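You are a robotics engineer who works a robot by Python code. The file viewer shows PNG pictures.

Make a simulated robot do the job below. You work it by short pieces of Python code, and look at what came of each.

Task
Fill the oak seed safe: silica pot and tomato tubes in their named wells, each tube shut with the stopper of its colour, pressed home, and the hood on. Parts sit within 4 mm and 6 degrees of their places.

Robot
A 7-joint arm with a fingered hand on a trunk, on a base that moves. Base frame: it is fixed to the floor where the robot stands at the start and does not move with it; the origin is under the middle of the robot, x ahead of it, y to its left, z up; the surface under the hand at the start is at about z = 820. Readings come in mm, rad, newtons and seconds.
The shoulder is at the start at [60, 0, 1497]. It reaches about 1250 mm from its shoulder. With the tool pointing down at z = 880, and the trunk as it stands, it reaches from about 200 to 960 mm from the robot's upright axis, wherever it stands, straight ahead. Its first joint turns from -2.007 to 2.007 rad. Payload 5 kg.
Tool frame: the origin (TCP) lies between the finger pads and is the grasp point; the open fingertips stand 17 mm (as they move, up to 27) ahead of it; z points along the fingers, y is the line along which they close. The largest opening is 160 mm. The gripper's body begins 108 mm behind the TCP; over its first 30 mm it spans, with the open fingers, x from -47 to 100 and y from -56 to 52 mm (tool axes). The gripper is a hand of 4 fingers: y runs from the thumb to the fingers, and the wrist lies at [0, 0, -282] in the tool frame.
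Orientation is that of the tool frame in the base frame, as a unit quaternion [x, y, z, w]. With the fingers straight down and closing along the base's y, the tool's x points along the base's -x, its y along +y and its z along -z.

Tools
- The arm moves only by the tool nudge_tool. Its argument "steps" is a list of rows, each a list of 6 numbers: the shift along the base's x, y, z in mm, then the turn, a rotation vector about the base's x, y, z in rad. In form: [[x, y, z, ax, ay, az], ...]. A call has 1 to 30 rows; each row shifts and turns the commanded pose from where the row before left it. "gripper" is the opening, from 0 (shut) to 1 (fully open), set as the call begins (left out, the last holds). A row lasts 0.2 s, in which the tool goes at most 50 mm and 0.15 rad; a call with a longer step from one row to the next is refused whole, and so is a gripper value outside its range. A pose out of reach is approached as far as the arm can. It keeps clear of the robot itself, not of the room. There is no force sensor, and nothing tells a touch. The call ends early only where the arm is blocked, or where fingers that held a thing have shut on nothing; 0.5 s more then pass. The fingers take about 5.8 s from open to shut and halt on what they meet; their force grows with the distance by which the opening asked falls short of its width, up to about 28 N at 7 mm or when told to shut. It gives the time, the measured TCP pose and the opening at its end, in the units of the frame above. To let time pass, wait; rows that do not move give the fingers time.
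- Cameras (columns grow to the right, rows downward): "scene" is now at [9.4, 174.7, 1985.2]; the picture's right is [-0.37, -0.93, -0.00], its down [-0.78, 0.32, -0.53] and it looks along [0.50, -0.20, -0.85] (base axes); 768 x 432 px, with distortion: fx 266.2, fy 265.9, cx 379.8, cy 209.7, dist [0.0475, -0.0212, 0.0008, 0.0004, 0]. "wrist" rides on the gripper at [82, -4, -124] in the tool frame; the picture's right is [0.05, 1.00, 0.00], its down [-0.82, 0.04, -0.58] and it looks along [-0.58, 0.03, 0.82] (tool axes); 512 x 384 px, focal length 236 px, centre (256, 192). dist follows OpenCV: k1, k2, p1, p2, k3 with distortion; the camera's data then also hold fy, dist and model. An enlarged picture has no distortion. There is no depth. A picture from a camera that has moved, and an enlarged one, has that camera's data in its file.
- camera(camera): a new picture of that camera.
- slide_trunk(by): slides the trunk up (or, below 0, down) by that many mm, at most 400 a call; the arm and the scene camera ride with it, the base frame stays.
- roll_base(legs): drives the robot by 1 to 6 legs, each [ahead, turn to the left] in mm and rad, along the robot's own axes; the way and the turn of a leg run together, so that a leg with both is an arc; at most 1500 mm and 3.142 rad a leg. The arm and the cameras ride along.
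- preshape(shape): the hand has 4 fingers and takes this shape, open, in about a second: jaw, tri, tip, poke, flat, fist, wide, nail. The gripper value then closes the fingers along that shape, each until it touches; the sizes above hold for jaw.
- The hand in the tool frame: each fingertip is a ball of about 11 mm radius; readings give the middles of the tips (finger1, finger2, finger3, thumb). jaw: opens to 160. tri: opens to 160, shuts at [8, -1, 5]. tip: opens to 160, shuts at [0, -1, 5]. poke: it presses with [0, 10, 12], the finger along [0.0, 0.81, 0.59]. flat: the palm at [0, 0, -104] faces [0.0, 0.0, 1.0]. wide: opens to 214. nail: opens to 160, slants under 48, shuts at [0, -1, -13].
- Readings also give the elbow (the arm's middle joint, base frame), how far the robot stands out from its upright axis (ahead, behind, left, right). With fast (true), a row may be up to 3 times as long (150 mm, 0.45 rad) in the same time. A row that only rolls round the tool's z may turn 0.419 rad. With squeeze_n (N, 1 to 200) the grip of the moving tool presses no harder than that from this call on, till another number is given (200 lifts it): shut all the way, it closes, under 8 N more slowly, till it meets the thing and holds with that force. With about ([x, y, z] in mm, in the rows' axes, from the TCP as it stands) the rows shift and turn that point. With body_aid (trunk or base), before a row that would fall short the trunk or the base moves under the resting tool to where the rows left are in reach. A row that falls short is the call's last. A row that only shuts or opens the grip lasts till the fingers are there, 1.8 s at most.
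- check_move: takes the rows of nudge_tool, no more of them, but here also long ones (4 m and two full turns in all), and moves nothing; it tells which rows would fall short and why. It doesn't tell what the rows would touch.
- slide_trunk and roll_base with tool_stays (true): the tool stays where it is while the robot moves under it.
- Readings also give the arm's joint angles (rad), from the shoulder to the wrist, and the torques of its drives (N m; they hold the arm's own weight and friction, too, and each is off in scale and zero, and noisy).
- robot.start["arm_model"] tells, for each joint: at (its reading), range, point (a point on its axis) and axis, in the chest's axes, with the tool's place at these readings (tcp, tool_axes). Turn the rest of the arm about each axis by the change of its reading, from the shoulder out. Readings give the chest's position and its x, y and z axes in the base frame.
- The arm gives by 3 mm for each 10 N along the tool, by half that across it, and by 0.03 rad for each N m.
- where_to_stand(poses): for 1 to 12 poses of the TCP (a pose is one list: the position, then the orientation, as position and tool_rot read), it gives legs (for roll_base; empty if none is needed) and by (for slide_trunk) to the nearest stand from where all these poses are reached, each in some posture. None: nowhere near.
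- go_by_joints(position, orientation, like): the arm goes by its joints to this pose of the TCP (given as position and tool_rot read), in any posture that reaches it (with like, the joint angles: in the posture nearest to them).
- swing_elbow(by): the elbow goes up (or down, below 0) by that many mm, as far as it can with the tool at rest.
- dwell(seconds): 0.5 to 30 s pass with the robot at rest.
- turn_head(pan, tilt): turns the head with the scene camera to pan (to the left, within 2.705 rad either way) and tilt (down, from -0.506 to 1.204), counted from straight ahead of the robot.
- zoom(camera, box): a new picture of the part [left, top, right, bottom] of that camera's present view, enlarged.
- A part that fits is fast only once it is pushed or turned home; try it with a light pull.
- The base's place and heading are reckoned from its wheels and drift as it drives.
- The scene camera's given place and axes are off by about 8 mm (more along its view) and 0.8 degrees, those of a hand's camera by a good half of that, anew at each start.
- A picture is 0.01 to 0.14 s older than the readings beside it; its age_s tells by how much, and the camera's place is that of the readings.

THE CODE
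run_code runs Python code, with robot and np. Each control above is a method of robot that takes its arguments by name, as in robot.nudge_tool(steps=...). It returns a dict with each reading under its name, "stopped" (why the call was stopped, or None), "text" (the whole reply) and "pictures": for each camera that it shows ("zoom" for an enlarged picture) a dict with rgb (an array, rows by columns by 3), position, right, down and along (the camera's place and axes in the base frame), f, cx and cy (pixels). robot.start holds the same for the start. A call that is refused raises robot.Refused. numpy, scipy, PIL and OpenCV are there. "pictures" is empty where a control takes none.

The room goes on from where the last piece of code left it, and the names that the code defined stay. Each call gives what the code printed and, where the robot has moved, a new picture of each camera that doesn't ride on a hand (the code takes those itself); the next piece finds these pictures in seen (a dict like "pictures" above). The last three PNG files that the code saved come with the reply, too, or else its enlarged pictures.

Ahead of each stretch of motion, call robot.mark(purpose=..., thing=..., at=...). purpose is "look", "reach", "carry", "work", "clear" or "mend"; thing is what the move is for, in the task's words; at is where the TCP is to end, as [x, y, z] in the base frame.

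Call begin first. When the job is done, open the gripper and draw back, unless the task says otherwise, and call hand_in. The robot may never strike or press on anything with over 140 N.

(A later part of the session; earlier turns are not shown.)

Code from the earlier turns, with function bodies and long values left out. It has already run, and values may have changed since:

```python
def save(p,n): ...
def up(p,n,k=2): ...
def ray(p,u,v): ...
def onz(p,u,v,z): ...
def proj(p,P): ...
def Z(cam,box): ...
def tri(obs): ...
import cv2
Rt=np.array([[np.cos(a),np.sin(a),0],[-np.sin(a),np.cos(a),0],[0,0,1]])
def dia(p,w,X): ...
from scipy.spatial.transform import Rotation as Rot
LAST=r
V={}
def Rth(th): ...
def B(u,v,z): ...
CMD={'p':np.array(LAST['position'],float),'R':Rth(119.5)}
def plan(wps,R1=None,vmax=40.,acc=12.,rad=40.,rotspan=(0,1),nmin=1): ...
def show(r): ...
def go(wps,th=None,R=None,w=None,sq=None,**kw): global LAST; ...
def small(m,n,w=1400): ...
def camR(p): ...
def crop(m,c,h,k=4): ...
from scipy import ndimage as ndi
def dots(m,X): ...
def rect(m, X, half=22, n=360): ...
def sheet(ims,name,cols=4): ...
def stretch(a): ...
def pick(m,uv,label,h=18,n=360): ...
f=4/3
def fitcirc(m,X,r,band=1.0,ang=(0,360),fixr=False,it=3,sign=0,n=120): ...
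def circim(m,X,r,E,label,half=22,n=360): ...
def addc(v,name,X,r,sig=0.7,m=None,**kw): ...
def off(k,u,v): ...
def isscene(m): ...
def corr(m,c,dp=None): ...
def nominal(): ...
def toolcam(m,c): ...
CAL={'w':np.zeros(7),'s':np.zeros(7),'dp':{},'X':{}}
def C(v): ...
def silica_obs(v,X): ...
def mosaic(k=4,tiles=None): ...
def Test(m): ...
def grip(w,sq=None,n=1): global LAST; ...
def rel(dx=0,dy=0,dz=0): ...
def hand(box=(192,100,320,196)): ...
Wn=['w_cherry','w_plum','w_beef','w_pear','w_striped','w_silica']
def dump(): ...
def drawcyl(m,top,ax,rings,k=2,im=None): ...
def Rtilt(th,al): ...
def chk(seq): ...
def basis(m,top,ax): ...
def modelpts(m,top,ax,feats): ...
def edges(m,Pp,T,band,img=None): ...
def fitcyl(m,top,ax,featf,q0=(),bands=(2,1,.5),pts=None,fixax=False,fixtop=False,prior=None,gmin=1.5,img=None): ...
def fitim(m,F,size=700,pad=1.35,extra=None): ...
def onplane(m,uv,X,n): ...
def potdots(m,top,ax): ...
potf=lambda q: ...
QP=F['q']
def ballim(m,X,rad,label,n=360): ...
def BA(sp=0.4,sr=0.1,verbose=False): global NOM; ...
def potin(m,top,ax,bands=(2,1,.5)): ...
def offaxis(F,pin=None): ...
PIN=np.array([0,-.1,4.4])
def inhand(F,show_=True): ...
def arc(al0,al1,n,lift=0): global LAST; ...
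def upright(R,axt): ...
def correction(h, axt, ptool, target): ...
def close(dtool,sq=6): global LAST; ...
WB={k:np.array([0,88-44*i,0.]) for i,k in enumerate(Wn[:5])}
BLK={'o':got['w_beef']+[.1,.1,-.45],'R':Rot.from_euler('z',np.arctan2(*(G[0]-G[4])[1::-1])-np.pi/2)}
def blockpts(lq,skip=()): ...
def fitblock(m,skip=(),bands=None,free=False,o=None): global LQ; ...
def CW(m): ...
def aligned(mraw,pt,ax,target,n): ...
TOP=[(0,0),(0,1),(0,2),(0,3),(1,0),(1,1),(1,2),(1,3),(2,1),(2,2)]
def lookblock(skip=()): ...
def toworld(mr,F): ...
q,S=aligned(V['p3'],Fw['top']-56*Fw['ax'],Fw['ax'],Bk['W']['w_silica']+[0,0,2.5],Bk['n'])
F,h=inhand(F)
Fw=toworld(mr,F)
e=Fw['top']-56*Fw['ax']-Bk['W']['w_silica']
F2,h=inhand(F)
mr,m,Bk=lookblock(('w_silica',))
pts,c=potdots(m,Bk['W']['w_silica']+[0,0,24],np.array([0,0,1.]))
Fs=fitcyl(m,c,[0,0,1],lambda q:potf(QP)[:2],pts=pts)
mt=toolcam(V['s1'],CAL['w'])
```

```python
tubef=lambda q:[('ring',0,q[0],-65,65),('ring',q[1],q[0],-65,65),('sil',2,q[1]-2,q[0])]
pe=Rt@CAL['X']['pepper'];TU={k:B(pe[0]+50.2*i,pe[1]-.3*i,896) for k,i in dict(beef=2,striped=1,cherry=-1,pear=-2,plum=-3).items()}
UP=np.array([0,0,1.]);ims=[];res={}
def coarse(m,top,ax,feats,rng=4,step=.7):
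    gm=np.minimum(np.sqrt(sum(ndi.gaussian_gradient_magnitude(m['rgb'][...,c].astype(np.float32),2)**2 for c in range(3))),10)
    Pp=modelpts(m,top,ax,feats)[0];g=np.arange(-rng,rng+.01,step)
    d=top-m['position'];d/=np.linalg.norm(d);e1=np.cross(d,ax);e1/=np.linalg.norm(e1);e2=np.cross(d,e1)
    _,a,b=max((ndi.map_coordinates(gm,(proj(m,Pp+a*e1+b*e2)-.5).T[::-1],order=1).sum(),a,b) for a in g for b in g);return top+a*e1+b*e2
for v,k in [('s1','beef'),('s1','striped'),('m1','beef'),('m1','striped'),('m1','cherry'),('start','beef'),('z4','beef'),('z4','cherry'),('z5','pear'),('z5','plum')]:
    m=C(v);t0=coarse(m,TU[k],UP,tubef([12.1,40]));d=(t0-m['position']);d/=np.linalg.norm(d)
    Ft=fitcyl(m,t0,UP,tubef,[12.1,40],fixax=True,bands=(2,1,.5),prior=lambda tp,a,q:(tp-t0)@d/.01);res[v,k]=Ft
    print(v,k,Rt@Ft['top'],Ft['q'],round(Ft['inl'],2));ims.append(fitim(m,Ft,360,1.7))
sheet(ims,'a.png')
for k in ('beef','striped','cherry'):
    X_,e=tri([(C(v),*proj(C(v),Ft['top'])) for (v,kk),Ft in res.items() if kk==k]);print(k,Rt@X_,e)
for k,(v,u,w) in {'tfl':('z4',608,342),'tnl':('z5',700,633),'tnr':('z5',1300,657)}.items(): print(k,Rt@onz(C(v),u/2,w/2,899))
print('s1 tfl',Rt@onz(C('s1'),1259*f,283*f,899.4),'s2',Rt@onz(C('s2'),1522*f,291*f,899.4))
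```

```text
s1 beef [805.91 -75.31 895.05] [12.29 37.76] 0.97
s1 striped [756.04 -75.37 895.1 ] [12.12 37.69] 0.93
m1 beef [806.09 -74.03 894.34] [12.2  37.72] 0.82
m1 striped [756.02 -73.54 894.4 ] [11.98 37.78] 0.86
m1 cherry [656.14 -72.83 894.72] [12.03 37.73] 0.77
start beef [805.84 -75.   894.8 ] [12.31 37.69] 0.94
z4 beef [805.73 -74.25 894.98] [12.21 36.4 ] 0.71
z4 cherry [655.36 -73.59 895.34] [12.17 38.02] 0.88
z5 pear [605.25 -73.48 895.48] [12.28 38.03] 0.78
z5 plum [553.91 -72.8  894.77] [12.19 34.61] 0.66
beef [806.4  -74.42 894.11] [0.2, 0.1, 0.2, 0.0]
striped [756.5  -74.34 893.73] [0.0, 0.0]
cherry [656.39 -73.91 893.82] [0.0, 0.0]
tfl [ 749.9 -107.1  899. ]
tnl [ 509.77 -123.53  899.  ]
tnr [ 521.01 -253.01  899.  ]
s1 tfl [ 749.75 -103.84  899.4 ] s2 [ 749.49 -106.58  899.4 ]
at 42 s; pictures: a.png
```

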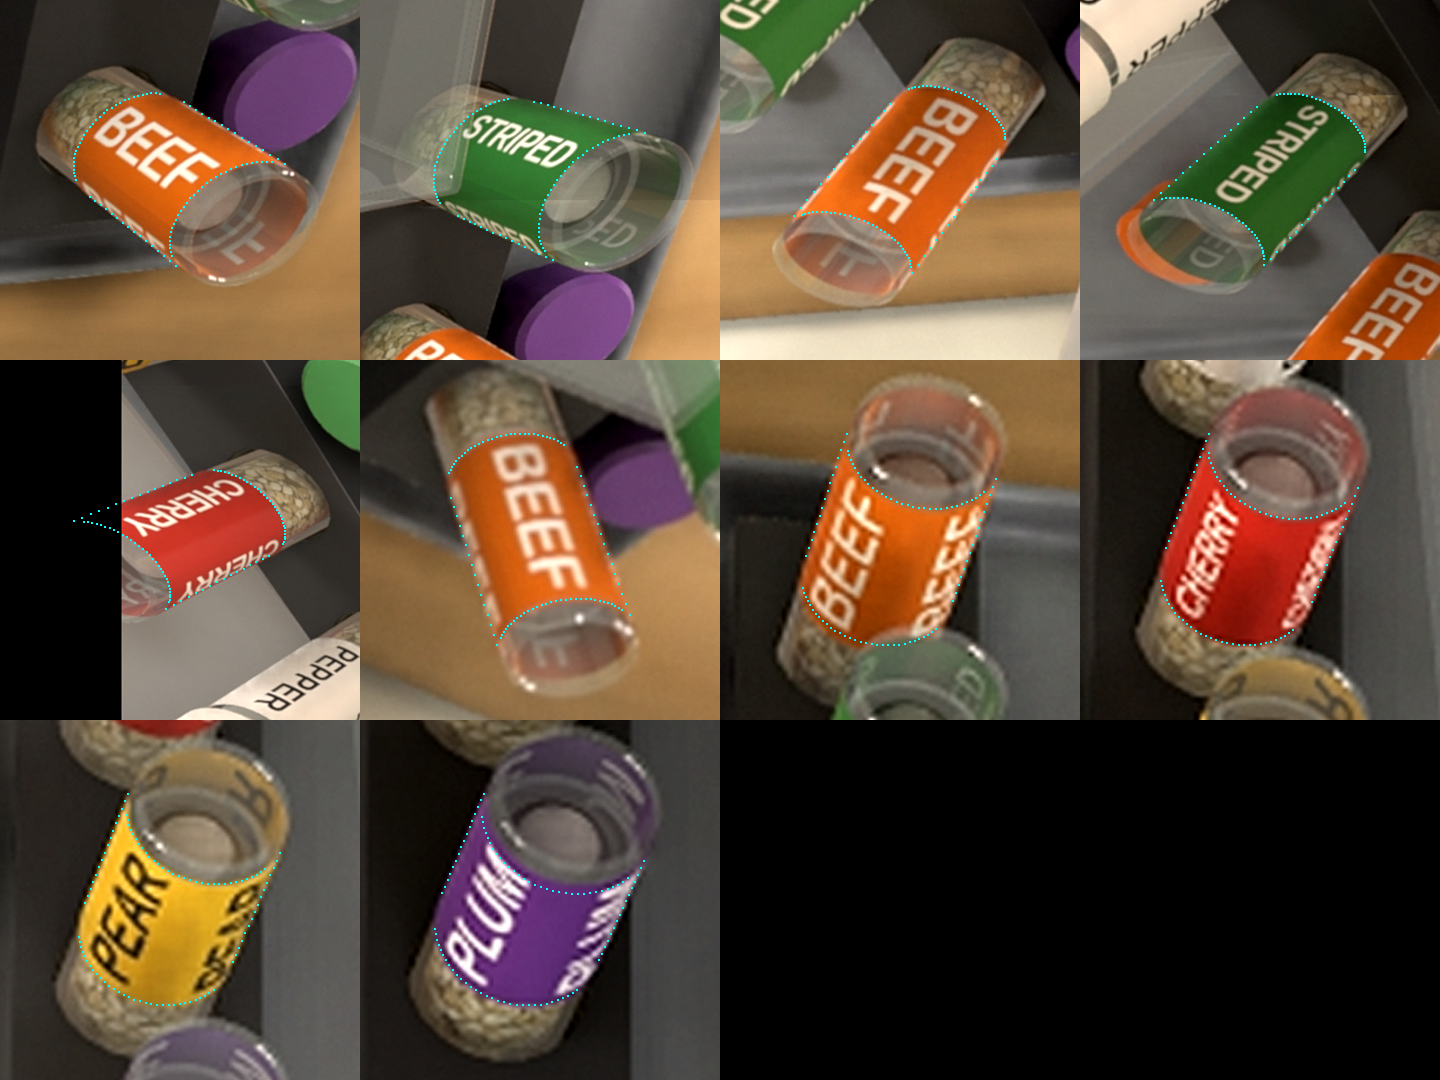

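```python
def handpts(w,spare=(95,110,125)):
    S=[]
    def cap(a,b,r):
        for s in np.linspace(0,1,8): S.append([*(np.array(a)*(1-s)+np.array(b)*s),r])
    def hub(c,r,hw):
        for t_ in np.linspace(0,6.28,16):
            for x in (-hw,0,hw): S.append([c[0]+x,c[1]+r*np.cos(t_),c[2]+r*np.sin(t_),0])
    y=-(w/2+12.6);cap((0,y,4),(0,y-8,-21),13);hub((0,y-8,-21),13,14);cap((0,y-8,-21),(0,y-27,-58),13.5);hub((0,y-27,-58),15,18)
    y=w/2+10.3;cap((0,y,6),(0,y+17,-15),10.3);hub((0,y+17,-15),10.5,11.5);cap((0,y+17,-15),(0,y+28,-55),11)
    for ys in spare:
        z=-104+np.sqrt(123**2-(ys-40)**2)
        for x in(-30,30): cap((x,ys,z),(x,40,-104),11)
    for x in(-50,50):
        for y in(-57,57):
            for z in(-100,-167): S.append([x,y,z,0])
    for y in(-20,15): S.append([100,y,-108,0]);S.append([-70,y,-150,0])
    return np.array(S)
def sdcyl(Pp,u,v,r,top):
    a=np.hypot(Pp[:,0]-u,Pp[:,1]-v)-r;b=Pp[:,2]-top;return np.hypot(np.maximum(a,0),np.maximum(b,0))+np.minimum(np.maximum(a,b),0)
def sdbox(Pp,u,v,hu,hv,ang,top):
    c,s=np.cos(np.radians(ang)),np.sin(np.radians(ang));d=Pp[:,:2]-[u,v];q=np.stack([np.abs(d@[c,s])-hu,np.abs(d@[-s,c])-hv,Pp[:,2]-top],1);return np.linalg.norm(np.maximum(q,0),axis=1)+np.minimum(q.max(1),0)
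TUV=dict(beef=(806.4,-74.4),striped=(756.5,-74.3),cherry=(656.4,-73.9),pear=(606.4,-73.8),plum=(556.2,-73.6))
OB={'hood':('b',635,-180,120.3,65,3.95,899.5),'knob':('c',635,-180,13,925),'pepper':('c',706.5,-74.1,13.5,911.3),'wall':('b',1001,0,100,2000,0,3000),'rack':('b',681,-74,151.5,20,0,839)}
for k,(u,v) in TUV.items(): OB[k]=('c',u,v,12.1,897)
def clear(pos,R,w,obs,spare=(95,110,125)):
    H=handpts(w,spare);Pp=np.array(pos)+R.apply(H[:,:3])@Rt.T
    return min((round(float(((sdcyl if o[0]=='c' else sdbox)(Pp,*o[1:])-H[:,3]).min()),1),k) for k,o in obs.items())
ths=[35,45,55,90,120,130,135,140,145,150,160,170]
for k,(u,v) in TUV.items():
    print(k,[(th,*clear([u,v,893.4],Rth(th),33,{a:b for a,b in OB.items() if a!=k})) for th in ths])
Wt={k:Rt@(BLK['o']+BLK['R'].apply(c)) for k,c in WB.items()}
SB={k:('c',p[0],p[1],12.1,898) for k,p in Wt.items()};SB['w_silica']=('c',*Wt['w_silica'][:2],17,882.5)
for k in Wn[:5]:
    print(k,[(th,*clear([*Wt[k][:2],894.4],Rth(th),33,{a:b for a,b in SB.items() if a!=k})) for th in ths])
```

```text
beef [(35, -36.0, 'wall'), (45, -26.0, 'wall'), (55, -12.7, 'wall'), (90, 24.6, 'wall'), (120, 20.8, 'striped'), (130, 15.5, 'striped'), (135, 12.1, 'striped'), (140, 8.7, 'striped'), (145, 3.0, 'pepper'), (150, -4.8, 'pepper'), (160, -20.5, 'pepper'), (170, -11.5, 'pepper')]
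striped [(35, 1.5, 'pepper'), (45, -2.3, 'hood'), (55, -6.2, 'hood'), (90, -7.0, 'hood'), (120, 8.8, 'hood'), (130, 13.1, 'beef'), (135, 10.2, 'pepper'), (140, 7.0, 'pepper'), (145, 3.6, 'pepper'), (150, -1.8, 'cherry'), (160, -19.2, 'cherry'), (170, -13.9, 'pepper')]
cherry [(35, 4.0, 'pepper'), (45, 3.6, 'hood'), (55, 0.8, 'hood'), (90, -6.1, 'hood'), (120, -3.0, 'hood'), (130, -0.1, 'hood'), (135, 1.6, 'hood'), (140, 3.3, 'hood'), (145, 1.3, 'pepper'), (150, -2.6, 'pepper'), (160, -19.0, 'plum'), (170, -10.6, 'pepper')]
pear [(35, 3.7, 'pepper'), (45, 5.2, 'hood'), (55, 3.6, 'hood'), (90, -2.8, 'hood'), (120, 0.3, 'hood'), (130, 3.2, 'hood'), (135, 3.7, 'hood'), (140, 4.5, 'hood'), (145, 5.0, 'cherry'), (150, 1.7, 'plum'), (160, -2.3, 'cherry'), (170, -6.1, 'plum')]
plum [(35, 5.5, 'pear'), (45, 8.2, 'hood'), (55, 5.3, 'hood'), (90, 0.6, 'hood'), (120, 3.8, 'hood'), (130, 4.8, 'hood'), (135, 5.8, 'hood'), (140, 7.2, 'hood'), (145, 5.1, 'pear'), (150, 2.5, 'pear'), (160, -2.2, 'pear'), (170, -5.5, 'pear')]
w_cherry [(35, 12.8, 'w_plum'), (45, 7.8, 'w_plum'), (55, 2.4, 'w_plum'), (90, -12.3, 'w_plum'), (120, -3.8, 'w_plum'), (130, 1.5, 'w_plum'), (135, 4.2, 'w_plum'), (140, 6.9, 'w_plum'), (145, 9.5, 'w_plum'), (150, 12.0, 'w_plum'), (160, 16.9, 'w_plum'), (170, 21.7, 'w_plum')]
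w_plum [(35, 12.8, 'w_beef'), (45, 7.8, 'w_beef'), (55, 2.4, 'w_beef'), (90, -12.3, 'w_beef'), (120, -3.8, 'w_beef'), (130, 1.5, 'w_beef'), (135, 4.2, 'w_beef'), (140, 6.9, 'w_beef'), (145, 8.4, 'w_silica'), (150, 8.8, 'w_silica'), (160, 10.7, 'w_silica'), (170, 13.8, 'w_silica')]
w_beef [(35, 3.7, 'w_silica'), (45, 7.7, 'w_silica'), (55, 2.4, 'w_pear'), (90, -12.3, 'w_pear'), (120, -4.9, 'w_cherry'), (130, 1.5, 'w_pear'), (135, 4.2, 'w_pear'), (140, 6.0, 'w_silica'), (145, 3.8, 'w_silica'), (150, 1.7, 'w_silica'), (160, -1.7, 'w_silica'), (170, -3.8, 'w_silica')]
w_pear [(35, 8.2, 'w_silica'), (45, 7.8, 'w_striped'), (55, 2.4, 'w_striped'), (90, -12.3, 'w_striped'), (120, -4.9, 'w_plum'), (130, 1.5, 'w_striped'), (135, 4.2, 'w_striped'), (140, 6.9, 'w_striped'), (145, 9.5, 'w_striped'), (150, 12.0, 'w_striped'), (160, 16.9, 'w_striped'), (170, 21.7, 'w_striped')]
w_striped [(35, -4.2, 'w_silica'), (45, -5.1, 'w_silica'), (55, -5.1, 'w_silica'), (90, -10.9, 'w_pear'), (120, -4.9, 'w_beef'), (130, 3.8, 'w_pear'), (135, 6.9, 'w_pear'), (140, 9.6, 'w_pear'), (145, 12.1, 'w_pear'), (150, 14.4, 'w_pear'), (160, 19.1, 'w_pear'), (170, 23.5, 'w_pear')]
at 42 s; pictures: none, as the robot has not moved
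```

```python
TQ=[12.15,37.8]
def tubefeat(q,held=True): return [('ring',0,q[0],-62,62),('ring',q[1],q[0],-75,75),('sil',20 if held else 2,q[1]-1.5,q[0])]
TB=(202,104,310,212)
def tubein(F=None,top=None,held=True,box=None,bands=(1.5,.8,.4),vertical=False):
    h=hand(box or TB);mt=toolcam(h,CAL['w'])
    ax=F['ax'] if F else CMD['R'].inv().apply(UP);t0=coarse(mt,np.array(F['top'] if F else top,float),ax,tubefeat(TQ,held),rng=4.5,step=.5)
    G=fitcyl(mt,t0,ax,lambda q:tubefeat(TQ,held),bands=bands,prior=(lambda tp,a,q:(a-ax)/.002) if vertical else None)
    s,o=offaxis(G);print('  tube in tool: top',G['top'],'tilt',np.degrees(G['ax'][:2]),'inl',round(G['inl'],2),G['res'],'s',s,'off',o)
    G['im']=fitim(mt,G,600,2.3);G['h']=h;G['mt']=mt;return G
def fl(x): return [round(float(a),1) for a in x]
def totube(k,th,w=33,up0=62):
    t=B(*TUV[k],893.4)
    robot.mark(purpose='reach',thing=k+' tomato tube',at=fl(t))
    go([rel(0,0,up0),t+[0,0,72],t+[0,0,28]],th=th,w=w,rad=[32,32],vmax=45,acc=10,rotspan=(.1,.9))
    return tubein(top=[0,0,27.4],held=False,box=(202,90,310,198),vertical=True)
# the fingers are still beside the pot, so keep the opening until they are clear
t=B(*TUV['beef'],893.4)
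robot.mark(purpose='reach',thing='beef tomato tube',at=fl(t))
G=totube('beef',130,w=None,up0=80)
G2=fitcyl(G['mt'],G['top'],G['ax'],lambda q:tubefeat([12.15,q[0]],False)+[('sil',40,52,q[1]),('ring',q[2],12.0,120,240)],[37.8,12,-3],bands=(.8,.4));print(G2['top'],np.degrees(G2['ax']),G2['q'],G2['res'])
print(toworld(G['h'],G)['top'],t)
sheet([G['im'],fitim(G['mt'],G2,600)],'a.png',2)
```

```text
t 46.1 pos [665.1, -464.2, 920.1] err [-0.12 -2.36 -1.3 ] roterr(deg) [-0.12, 0.1, 0.05] w 41.6 stop None
  tips [[30.1, 121.7, -11.6], [-0.3, 32.8, 7.5], [-30.7, 123.4, -14.5], [0.1, -34.2, 4.6]] tq [2.19, -44.82, 14.1, -2.26, 0.13, -0.13, 0.16]
  tube in tool: top [ 0.89  2.25 23.87] tilt [ 0.31 -0.16] inl 0.97 [0.3, 0.3, 0.3] s -19.47 off [ 0.99  2.29 -0.  ]
[ 1.15  2.18 23.45] [  0.    -0.26 -57.3 ] [36.87 11.92 -3.24] [0.0, 0.3, 0.1, 0.1, 0.2]
[ 664.15 -462.58  895.59] [ 665.22 -461.84  893.4 ]
at 46 s; pictures: scene, a.png
```

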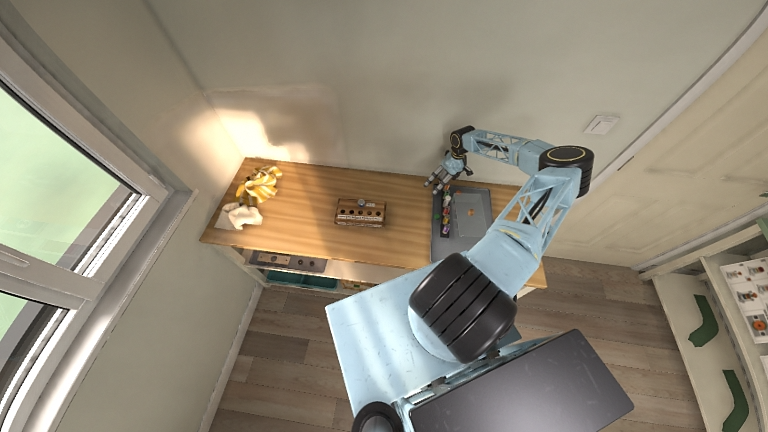

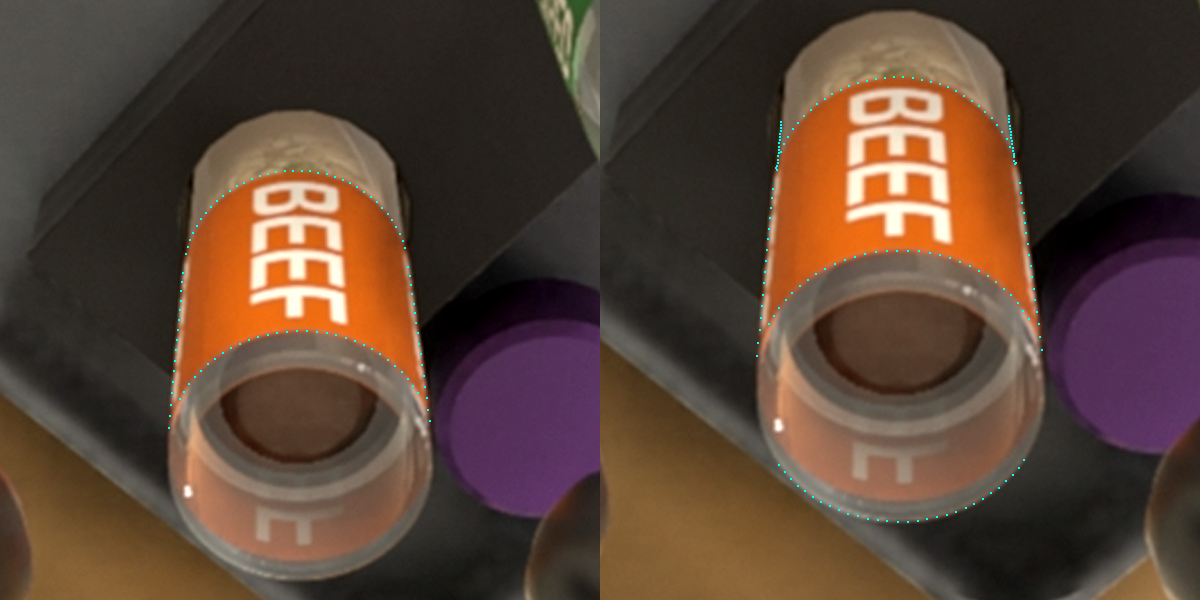

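```python
TQ=[12.25,37.6]
def tubefeat(q,held=True): return [('ring',0,q[0],-62,62),('ring',q[1],q[0],-75,75),('sil',20 if held else 2,q[1]-1.5,q[0]),('ring',-3.25,12.1,125,235)]
G=tubein(G,held=False,box=(202,90,310,198),vertical=True)
def down_to_tube(G,s=5.,w=None):
    d=CMD['R'].apply(G['top']-(PIN+[0,0,-s]));q=CMD['p']+d
    go([q+[0,0,20],q],w=w,acc=4,vmax=9,rad=5)
    return tubein(top=PIN+[0,0,-s],held=False,vertical=True)
G=down_to_tube(G,w=35)
o=offaxis(G)[1];close([o[0],o[1],0]);G1=tubein(G);sheet([G['im'],G1['im']],'a.png',2)
```

```text
tube in tool: top [ 0.41  2.26 24.75] tilt [ 0.26 -0.22] inl 0.98 [0.0, 0.2, 0.2, 0.0] s -20.35 off [ 0.5   2.28 -0.01]
t 47.5 pos [663.8, -461.6, 895.0] err [-0.59 -2.   -1.05] roterr(deg) [-0.12, 0.1, 0.05] w 33.6 stop None
  tips [[30.1, 122.4, -13.1], [-0.4, 27.7, 6.7], [-30.2, 122.1, -11.9], [-0.5, -30.7, 4.4]] tq [1.98, -44.8, 12.16, -2.04, -0.01, -0.03, 0.31]
  tube in tool: top [-0.26 -1.44  0.13] tilt [ 0.14 -0.22] inl 0.98 [0.1, 0.2, 0.1, 0.1] s 4.27 off [-0.27 -1.32  0.  ]
t 48.6 pos [664.2, -462.4, 896.6] err [-0.69 -1.55  0.55] roterr(deg) [-0.12, 0.1, 0.05] w 20.6 stop None
  tips [[29.5, 120.8, -10.8], [0.2, 20.1, 6.1], [-30.4, 120.3, -10.6], [-0.2, -21.5, 4.5]] tq [1.08, -43.29, 13.67, -3.0, 0.06, 0.07, 0.19]
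  tube in tool: top [-0.22  0.37 -1.06] tilt [-0.49  0.63] inl 0.98 [0.1, 0.1, 0.1, 0.1] s 5.46 off [-0.17  0.41  0.01]
at 49 s; pictures: scene, a.png
```

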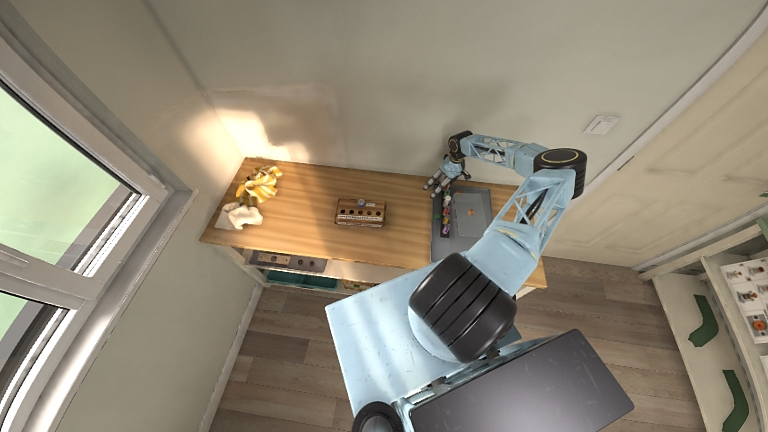

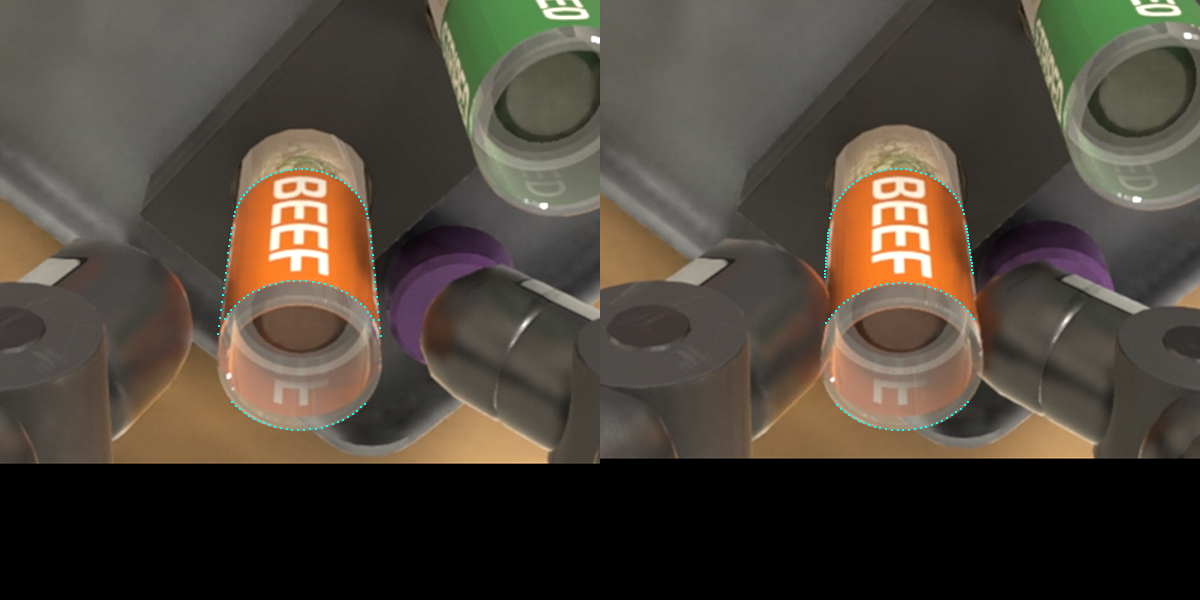

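```python
def wellw(k): return BLK['o']+BLK['R'].apply(WB['w_'+k])
robot.mark(purpose='carry',thing='beef tomato tube',at=fl(wellw('beef')+[0,0,34]))
go([rel(0,0,28)],acc=4,vmax=10)
G=tubein(G1)
G2=fitcyl(G['mt'],G['top'],G['ax'],lambda q:tubefeat(TQ)+[('ring',q[0],11.9,-60,60),('sil',40,62,q[1])],[66.5,12],bands=(1,.8,.4));print(G2['top'],np.degrees(G2['ax']),G2['q'],G2['res'])
sheet([G['im'],fitim(G['mt'],G2,600)],'a.png',2)
```

```text
t 50.0 pos [664.2, -461.7, 923.3] err [-0.69 -0.85 -0.75] roterr(deg) [-0.12, 0.1, 0.05] w 20.4 stop None
  tips [[30.3, 96.9, 4.2], [0.2, 20.1, 6.1], [-29.9, 96.7, 4.6], [-0.2, -21.5, 4.5]] tq [0.15, -44.02, 13.71, -2.28, 0.18, 0.02, 0.22]
  tube in tool: top [-0.23  0.67 -1.45] tilt [-0.45  1.48] inl 0.98 [0.1, 0.1, 0.1, 0.1] s 5.87 off [-0.19  0.62  0.02]
[-0.22  0.7  -1.47] [ -0.44   1.58 -57.27] [69.2  12.01] [0.1, 0.1, 0.1, 0.1, 0.1, 0.2]
at 50 s; pictures: scene, a.png
```

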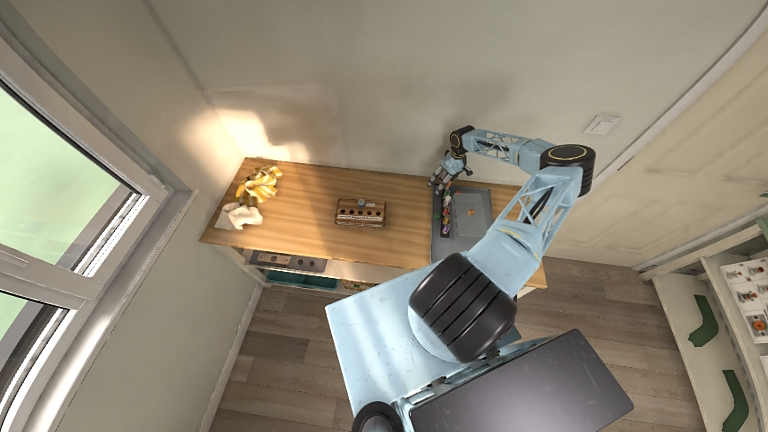

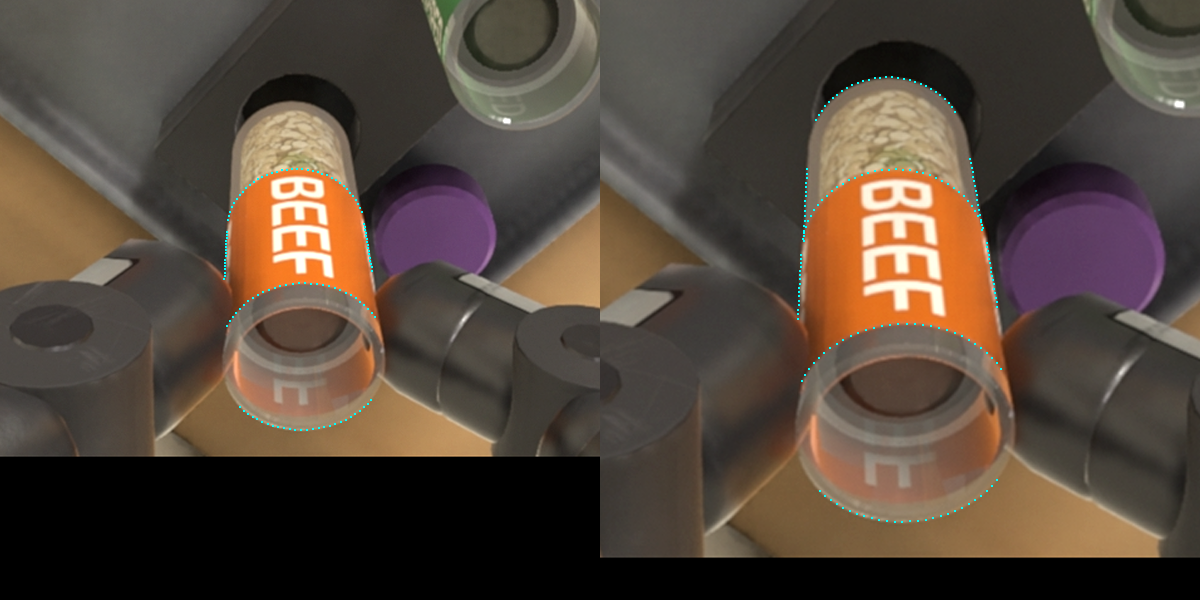

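```python
LT=68.9
def tubeair(G):
    G=tubein(G);G2=fitcyl(G['mt'],G['top'],G['ax'],lambda q:tubefeat(TQ)+[('ring',69.2,11.9,-60,60),('sil',40,62,12.0)],bands=(.5,.4))
    G2.update(h=G['h'],mt=G['mt'],im=fitim(G['mt'],G2,600,1.8));print('   air',G2['top'],np.degrees(G2['ax'][:2]),G2['res']);return G2
FILLED=['w_silica']
def measure_tube(k,G,air=True):
    mr,m,Bk=lookblock(tuple(FILLED)+('w_'+k,));G=tubeair(G) if air else tubein(G);Gw=toworld(mr,G);b=Gw['top']-LT*Gw['ax'];e=b-Bk['W']['w_'+k]
    print('  => foot-well',e,'top-well',Gw['top']-Bk['W']['w_'+k],'tilt',np.degrees(Gw['ax']-Bk['n'])[:2]);return dict(mr=mr,Bk=Bk,G=G,Gw=Gw,b=b,e=e,k=k)
def carry_tube(k,th,G,h0=6):
    R2=upright(Rth(th),G['ax']);q=wellw(k)+[0,0,h0]-R2.apply(G['top']-LT*G['ax'])+OFFS
    robot.mark(purpose='carry',thing=k+' tomato tube',at=fl(wellw(k)+[0,0,36]))
    p=CMD['p'];go([[p[0],p[1],1000],[q[0],q[1],1000],q],R=R2,rad=[40,28],vmax=42,acc=7,rotspan=(.15,.85))
    return measure_tube(k,G)
OFFS=np.array([.5,.5,.5])
M=carry_tube('beef',130,G,8);M['G']['im'].save('a.png')
```

```text
t 54.3 pos [685.3, 6.0, 933.1] err [-3.04 -0.63 -1.09] roterr(deg) [-0.03, -0.04, 0.05] w 20.5 stop None
  tips [[30.3, 96.9, 4.2], [0.2, 20.1, 6.1], [-29.9, 96.7, 4.6], [-0.2, -21.5, 4.5]] tq [1.87, -38.36, 14.4, 1.57, 0.03, -0.1, 0.22]
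  block [688.55   5.84 858.07] rot [0.13 0.09 0.01] inl 311 / 360 med 0.1
  tube in tool: top [-0.37  0.69 -1.08] tilt [-0.3   1.73] inl 0.85 [0.1, 0.2, 1.6, 0.2] s 5.51 off [-0.34  0.63  0.02]
   air [-0.36  0.72 -1.1 ] [-0.4  1.7] [0.2, 0.3, 1.4, 0.2, 0.1, 0.2]
  => foot-well [-1.22  0.3   7.04] top-well [-1.23  0.66 75.94] tilt [-0.1   0.42]
at 54 s; pictures: scene, a.png
```

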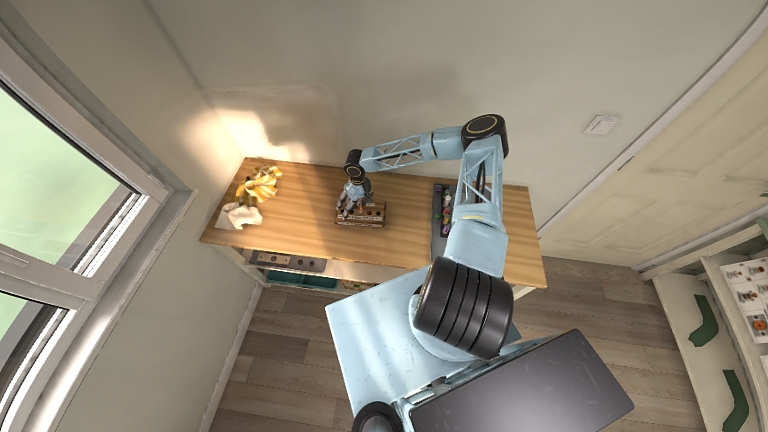

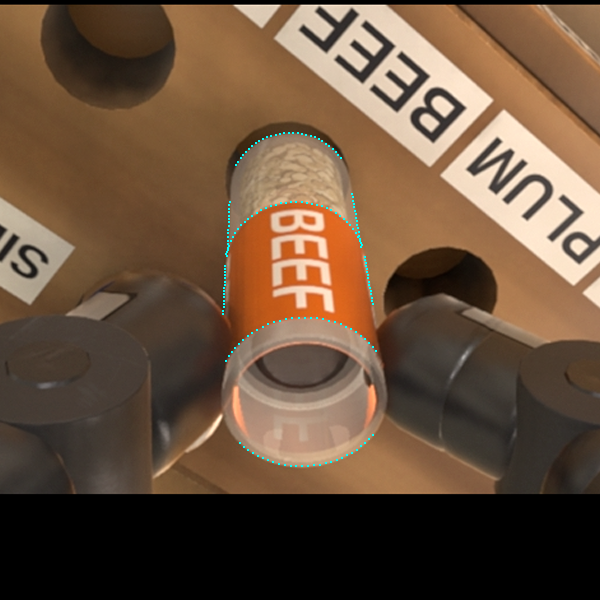

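```python
def to_mouth(M,dz=2.2,gain=.85):
    W_=M['Bk']['W']['w_'+M['k']];tg=W_+np.r_[(1-gain)*M['e'][:2],dz]
    q,S=aligned(M['mr'],M['b'],M['Gw']['ax'],tg,M['Bk']['n'])
    go([q],R=S,acc=2,vmax=3);return measure_tube(M['k'],M['G'])
def enter(M,depth=6,gain=.85):
    d=-gain*M['e'][:2];z=M['e'][2]
    go([rel(*d,-min(.8,z*.4)),rel(*d,-z-depth)],acc=1.5,vmax=3,rad=.5);return measure_tube(M['k'],M['G'],air=False)
M=to_mouth(M)
if np.hypot(*M['e'][:2])<1.5:
    M=enter(M)
M['G']['im'].save('a.png')
```

```text
t 55.1 pos [688.5, 5.7, 928.5] err [-0.99 -0.17 -0.85] roterr(deg) [-0.45, -0.14, 0.05] w 20.5 stop None
  tips [[30.3, 96.9, 4.2], [0.2, 20.1, 6.1], [-29.9, 96.7, 4.6], [-0.2, -21.5, 4.5]] tq [0.59, -38.07, 14.99, 0.78, 0.03, -0.13, 0.21]
  block [687.49   7.77 858.69] rot [ 0.17 -0.04  0.08] inl 311 / 360 med 0.03
  tube in tool: top [-0.4   0.69 -1.05] tilt [-0.3   1.75] inl 0.85 [0.1, 0.2, 1.5, 0.1] s 5.47 off [-0.37  0.62  0.02]
   air [-0.37  0.71 -1.08] [-0.38  1.69] [0.2, 0.2, 1.8, 0.1, 0.1, 0.2]
  => foot-well [ 1.23 -0.35  1.65] top-well [ 0.98 -0.08 70.54] tilt [-0.16  0.4 ]
t 56.2 pos [687.5, 4.9, 922.0] err [-0.95 -1.27  0.29] roterr(deg) [-0.45, -0.14, 0.05] w 20.5 stop None
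  tips [[30.3, 96.9, 4.2], [0.2, 20.1, 6.1], [-29.9, 96.7, 4.6], [-0.2, -21.5, 4.5]] tq [1.54, -38.0, 15.05, 0.74, 0.1, -0.16, 0.28]
  block [687.71   5.82 858.6 ] rot [ 0.12  0.   -0.01] inl 306 / 360 med 0.02
  tube in tool: top [-0.49  0.7  -0.98] tilt [-0.84  1.67] inl 0.86 [0.1, 0.3, 1.5, 0.1] s 5.4 off [-0.41  0.64  0.02]
  => foot-well [ 0.28 -1.09 -5.58] top-well [ 0.66 -0.65 63.32] tilt [0.32 0.49]
at 56 s; pictures: scene, a.png
```

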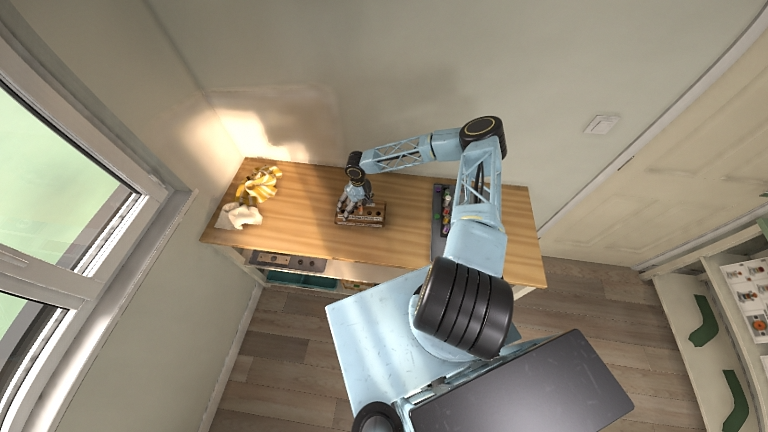

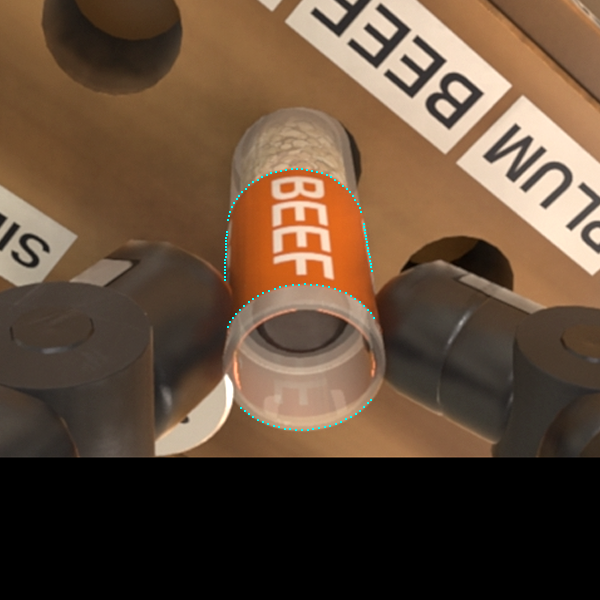

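```python
def seat(M,w=33):
    k=M['k'];d=-(M['Gw']['top']-M['Bk']['W']['w_'+k])[:2];z=M['e'][2]
    go([rel(*d,-5),rel(*d,-z-32)],acc=3,vmax=7,rad=3)
    M1=measure_tube(k,M['G'],air=False)
    assert M1['e'][2]<-29,'not seated'
    robot.mark(purpose='clear',thing=k+' tomato tube',at=fl(rel(0,0,60)))
    grip(w,n=1);M2=measure_tube(k,M1['G'],air=False);FILLED.append('w_'+k);return M2
M2=seat(M)
assert M2['e'][2]<-30.5
G=totube('striped',132,w=None,up0=66)
sheet([M2['G']['im'],G['im']],'a.png',2)
```

```text
t 57.7 pos [687.8, 6.1, 896.0] err [ 0.02 -0.72  0.71] roterr(deg) [-0.45, -0.14, 0.05] w 21.1 stop None
  tips [[30.3, 96.9, 4.2], [0.2, 20.1, 6.1], [-29.9, 96.7, 4.6], [-0.2, -21.5, 4.5]] tq [0.33, -35.39, 12.96, 1.51, -0.01, -0.32, 0.14]
  block [687.34   6.41 859.04] rot [ 0.16 -0.05  0.04] inl 262 / 360 med 0.02
  tube in tool: top [-0.31  0.73 -1.92] tilt [-0.46  1.48] inl 0.92 [0.1, 0.3, 0.3, 0.1] s 6.35 off [-0.26  0.67  0.02]
  => foot-well [ -0.04  -0.77 -29.23] top-well [-0.17 -0.71 39.67] tilt [-0.06  0.22]
t 59.2 pos [687.7, 7.0, 894.6] err [-0.08  0.18 -0.69] roterr(deg) [-0.45, -0.14, 0.05] w 33.2 stop None
  tips [[30.5, 120.3, -10.5], [-0.2, 26.9, 6.0], [-30.3, 124.2, -13.9], [0.3, -28.8, 3.7]] tq [1.65, -37.81, 13.98, 1.05, 0.0, -0.05, 0.24]
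  block [687.46   7.08 858.28] rot [0.23 0.02 0.03] inl 270 / 360 med 0.01
  tube in tool: top [ 0.15  0.81 -4.34] tilt [-0.27  1.19] inl 0.9 [0.1, 0.2, 0.5, 0.2] s 8.75 off [0.19 0.72 0.01]
  => foot-well [ -0.11  -0.21 -29.19] top-well [-0.34 -0.61 39.71] tilt [-0.22 -0.11]
Traceback (most recent call last):
  File "code51", line 9, in <module>
    assert M2['e'][2]<-30.5
           ^^^^^^^^^^^^^^^^
AssertionError
at 59 s; pictures: scene, 305_zoom.png, 306_zoom.png, 308_zoom.png
```

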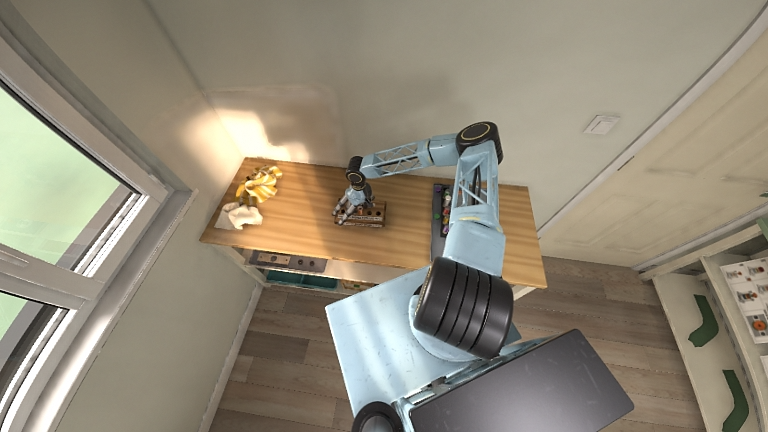

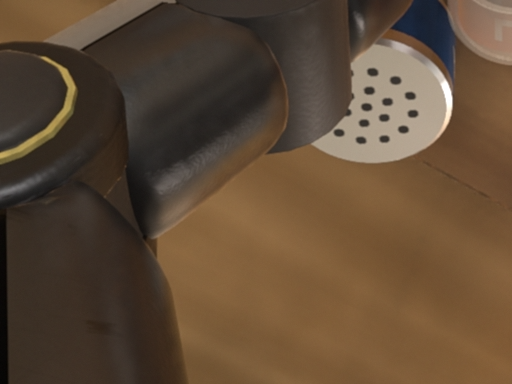

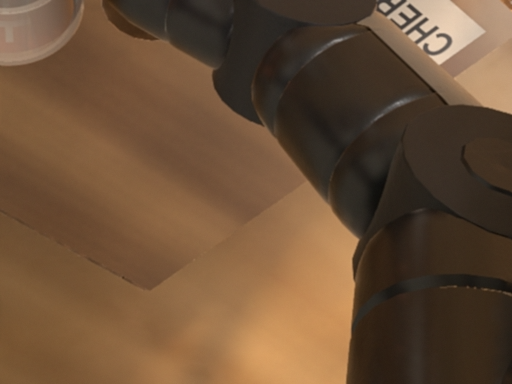

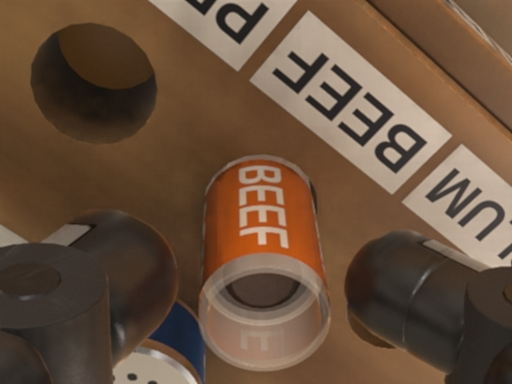

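```python
LT=71.75
G=totube('striped',132,w=None,up0=70)
print(toworld(G['h'],G)['top'],B(*TUV['striped'],894.1));i0=G['im']
assert G['inl']>.75
G=down_to_tube(G)
sheet([i0,G['im']],'a.png',2)
```

```text
t 62.9 pos [622.3, -439.7, 921.6] err [ 0.46 -2.51  0.2 ] roterr(deg) [-0.22, -0.14, 0.02] w 32.9 stop None
  tips [[30.0, 124.6, -14.7], [-0.2, 26.9, 6.0], [-30.0, 122.2, -12.4], [0.3, -28.8, 3.7]] tq [1.4, -42.08, 13.7, -1.57, 0.16, 0.15, 0.15]
  tube in tool: top [ 0.85  1.97 25.83] tilt [ 0.08 -0.16] inl 0.94 [0.0, 0.2, 0.3, 0.2] s -21.43 off [ 0.88  2.01 -0.  ]
[ 619.76 -438.34  895.51] [ 621.84 -437.19  894.1 ]
t 64.4 pos [620.1, -436.4, 894.4] err [-0.46 -1.05 -0.57] roterr(deg) [-0.22, -0.14, 0.02] w 32.9 stop None
  tips [[30.0, 124.6, -14.7], [-0.2, 26.9, 6.0], [-30.0, 122.2, -12.4], [0.3, -28.8, 3.7]] tq [0.35, -41.47, 12.13, -1.36, 0.03, -0.14, 0.31]
  tube in tool: top [-0.6  -1.34 -0.61] tilt [ 0.08 -0.18] inl 0.88 [0.1, 0.1, 0.9, 0.1] s 5.01 off [-0.61 -1.22  0.  ]
at 64 s; pictures: scene, a.png
```

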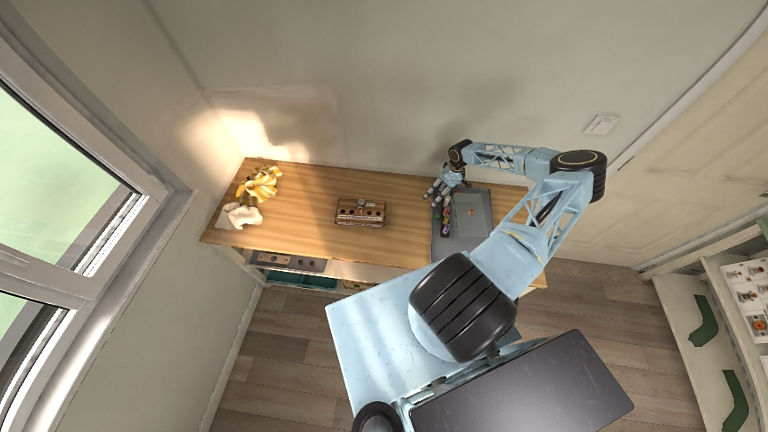

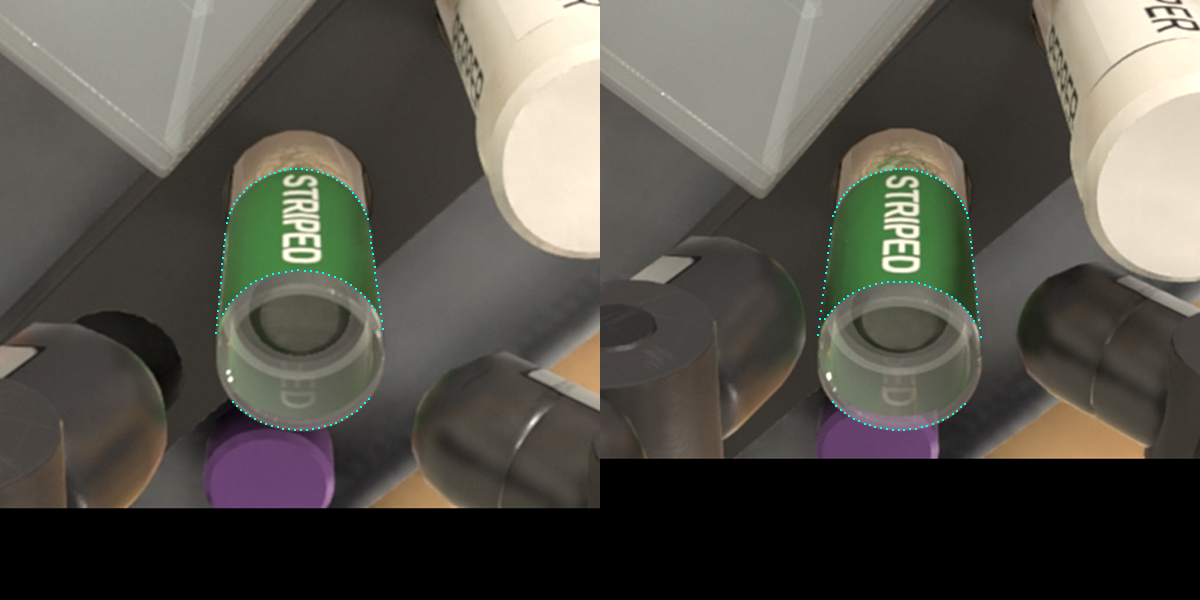

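```python
def down_to_tube(G,s=5.,w=None,bias=(.4,1.2,0)):
    d=CMD['R'].apply(G['top']-(PIN+[0,0,-s])-bias);q=CMD['p']+d
    go([q+[0,0,20],q],w=w,acc=4,vmax=9,rad=5)
    return tubein(top=PIN+[0,0,-s],held=False,vertical=True)
def take_tube(G):
    o=offaxis(G)[1];assert G['inl']>.7 and abs(o[0])<3
    close([o[0],o[1],0]);G1=tubein(G)
    assert 18<LAST['gripper_width']<25 and abs(offaxis(G1)[1][0])<1.2
    a=G1['ax']+[0,np.radians(.9),0];G1['ax']=a/np.linalg.norm(a);return G1
G1=take_tube(G)
M=carry_tube('striped',132,G1,5);sheet([G1['im'],M['G']['im']],'a.png',2)
```

```text
t 65.4 pos [621.2, -436.3, 895.8] err [-0.22  0.11  0.83] roterr(deg) [-0.2, -0.25, 0.02] w 19.8 stop None
  tips [[29.4, 123.0, -14.4], [0.1, 19.7, 5.6], [-30.4, 121.1, -11.0], [-0.2, -22.7, 4.6]] tq [-0.03, -41.65, 13.26, -1.0, 0.0, -0.07, 0.14]
  tube in tool: top [ 0.62  0.59 -1.05] tilt [0.05 0.24] inl 0.98 [0.1, 0.1, 0.2, 0.1] s 5.45 off [0.61 0.67 0.  ]
t 69.5 pos [650.2, -72.4, 934.6] err [-0.17 -0.27  0.15] roterr(deg) [0.04, -0.17, 0.01] w 20.3 stop None
  tips [[30.2, 99.0, 3.6], [0.1, 19.7, 5.6], [-29.7, 106.1, 0.9], [0.2, -22.4, 3.9]] tq [1.76, -37.53, 13.49, 1.14, 0.02, -0.14, 0.24]
  block [687.63   6.99 858.86] rot [ 0.15 -0.03 -0.05] inl 211 / 324 med 0.04
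  tube in tool: top [-2.84  0.41  4.6 ] tilt [-1.15  0.07] inl 0.89 [0.3, 0.2, 0.2, 1.4] s -0.14 off [-2.84  0.51  0.06]
   air [-1.97  0.34  3.04] [-0.76  0.03] [0.2, 0.1, 0.2, 1.5, 0.3, 0.8]
  => foot-well [1.74 1.54 0.51] top-well [ 2.83  0.39 72.24] tilt [ 0.9  -0.76]
at 69 s; pictures: scene, a.png
```

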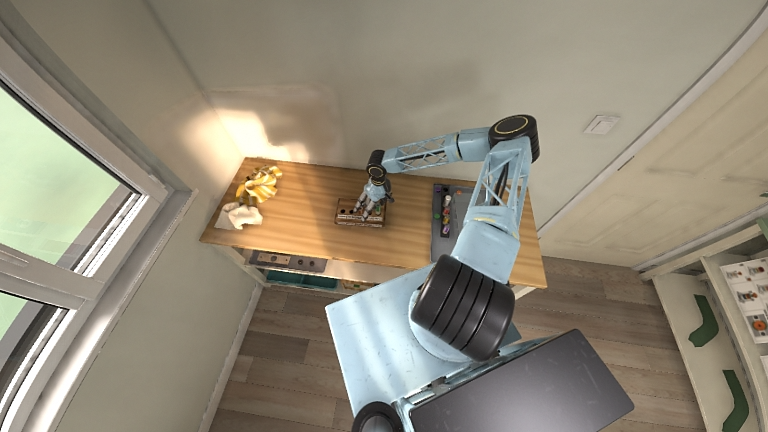

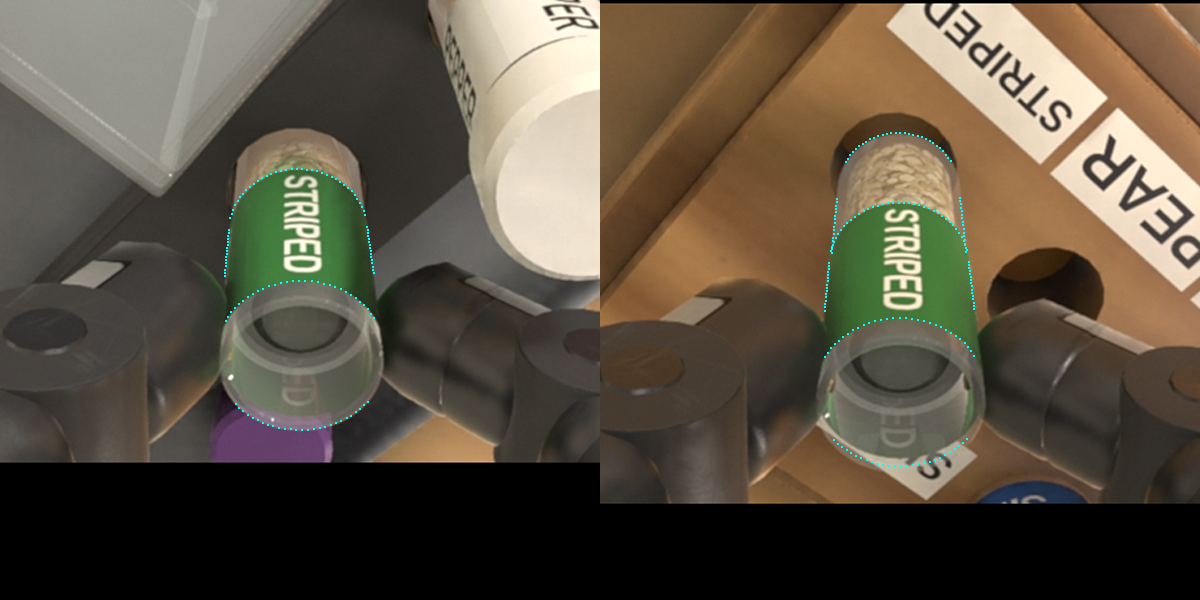

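```python
def edges(m,Pp,T,band,img=None):
    uv=proj(m,Pp);t=proj(m,Pp+.1*T)-uv;t/=np.linalg.norm(t,axis=1)[:,None];n=np.stack([-t[:,1],t[:,0]],1)
    k=np.arange(-band-4,band+4.01,.25);img=m['rgb'].astype(np.float32) if img is None else img;pr=0
    for o in (-2,-1,0,1,2):
        q=(uv[:,None]+k[None,:,None]*n[:,None]+o*t[:,None]-.5).astype(np.float32);pr=pr+cv2.remap(img,q[...,0],q[...,1],cv2.INTER_CUBIC)/5
    g=ndi.gaussian_filter1d(pr,3,axis=1,order=1)*4;g=np.linalg.norm(g,axis=2) if g.ndim==3 else np.abs(g)
    pk_=(g>=np.roll(g,1,1))&(g>=np.roll(g,-1,1))&(np.abs(k)<=band)
    j=(pk_*g/(g+8)*np.exp(-.5*(k/band)**2)).argmax(1);i=np.arange(len(j));return uv+k[j][:,None]*n,n,(g*pk_)[i,j]
def tubein(F=None,top=None,held=True,box=None,bands=None,vertical=False,zs=None):
    h=hand(box or TB);mt=toolcam(h,CAL['w'])
    ax=F['ax'] if F else CMD['R'].inv().apply(UP);ti=np.array(F['top'] if F else top,float)
    t0=coarse(mt,ti,ax,tubefeat(TQ,held),rng=4.5,step=.5)
    pr=(lambda tp,a,q:(a-ax)/.002) if vertical else (lambda tp,a,q:(tp[2]-ti[2])/zs) if zs else None
    G=fitcyl(mt,t0,ax,lambda q:tubefeat(TQ,held),bands=bands or ((1,.6,.4) if F else (1.5,.8,.4)),prior=pr)
    s,o=offaxis(G);print('  tube in tool: top',G['top'],'tilt',np.degrees(G['ax'][:2]),'inl',round(G['inl'],2),G['res'],'s',s,'off',o)
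    G['im']=fitim(mt,G,600,2.3);G['h']=h;G['mt']=mt;return G
def tubeair(G):
    G=tubein(G,zs=.1);z=G['top'][2];G2=fitcyl(G['mt'],G['top'],G['ax'],lambda q:tubefeat(TQ)+[('ring',69.2,11.9,-60,60),('sil',40,62,12.0)],bands=(.5,.4),prior=lambda tp,a,q:(tp[2]-z)/.2)
    G2.update(h=G['h'],mt=G['mt'],im=fitim(G['mt'],G2,600,1.8));print('   air',G2['top'],np.degrees(G2['ax'][:2]),G2['res']);return G2
M=measure_tube('striped',G1);M['G']['im'].save('a.png')
```

```text
block [687.64   7.   858.85] rot [ 0.17 -0.04 -0.05] inl 211 / 324 med 0.05
  tube in tool: top [ 0.2   0.15 -0.99] tilt [-0.04  0.03] inl 0.87 [0.1, 0.2, 1.1, 0.4] s 5.39 off [ 0.21  0.25 -0.  ]
   air [ 0.1   0.14 -0.84] [-0.16 -0.05] [0.1, 0.1, 1.1, 0.6, 0.2, 0.1]
  => foot-well [0.47 1.08 4.4 ] top-well [ 0.85 -0.33 76.14] tilt [ 0.34 -0.95]
at 69 s; pictures: a.png
```

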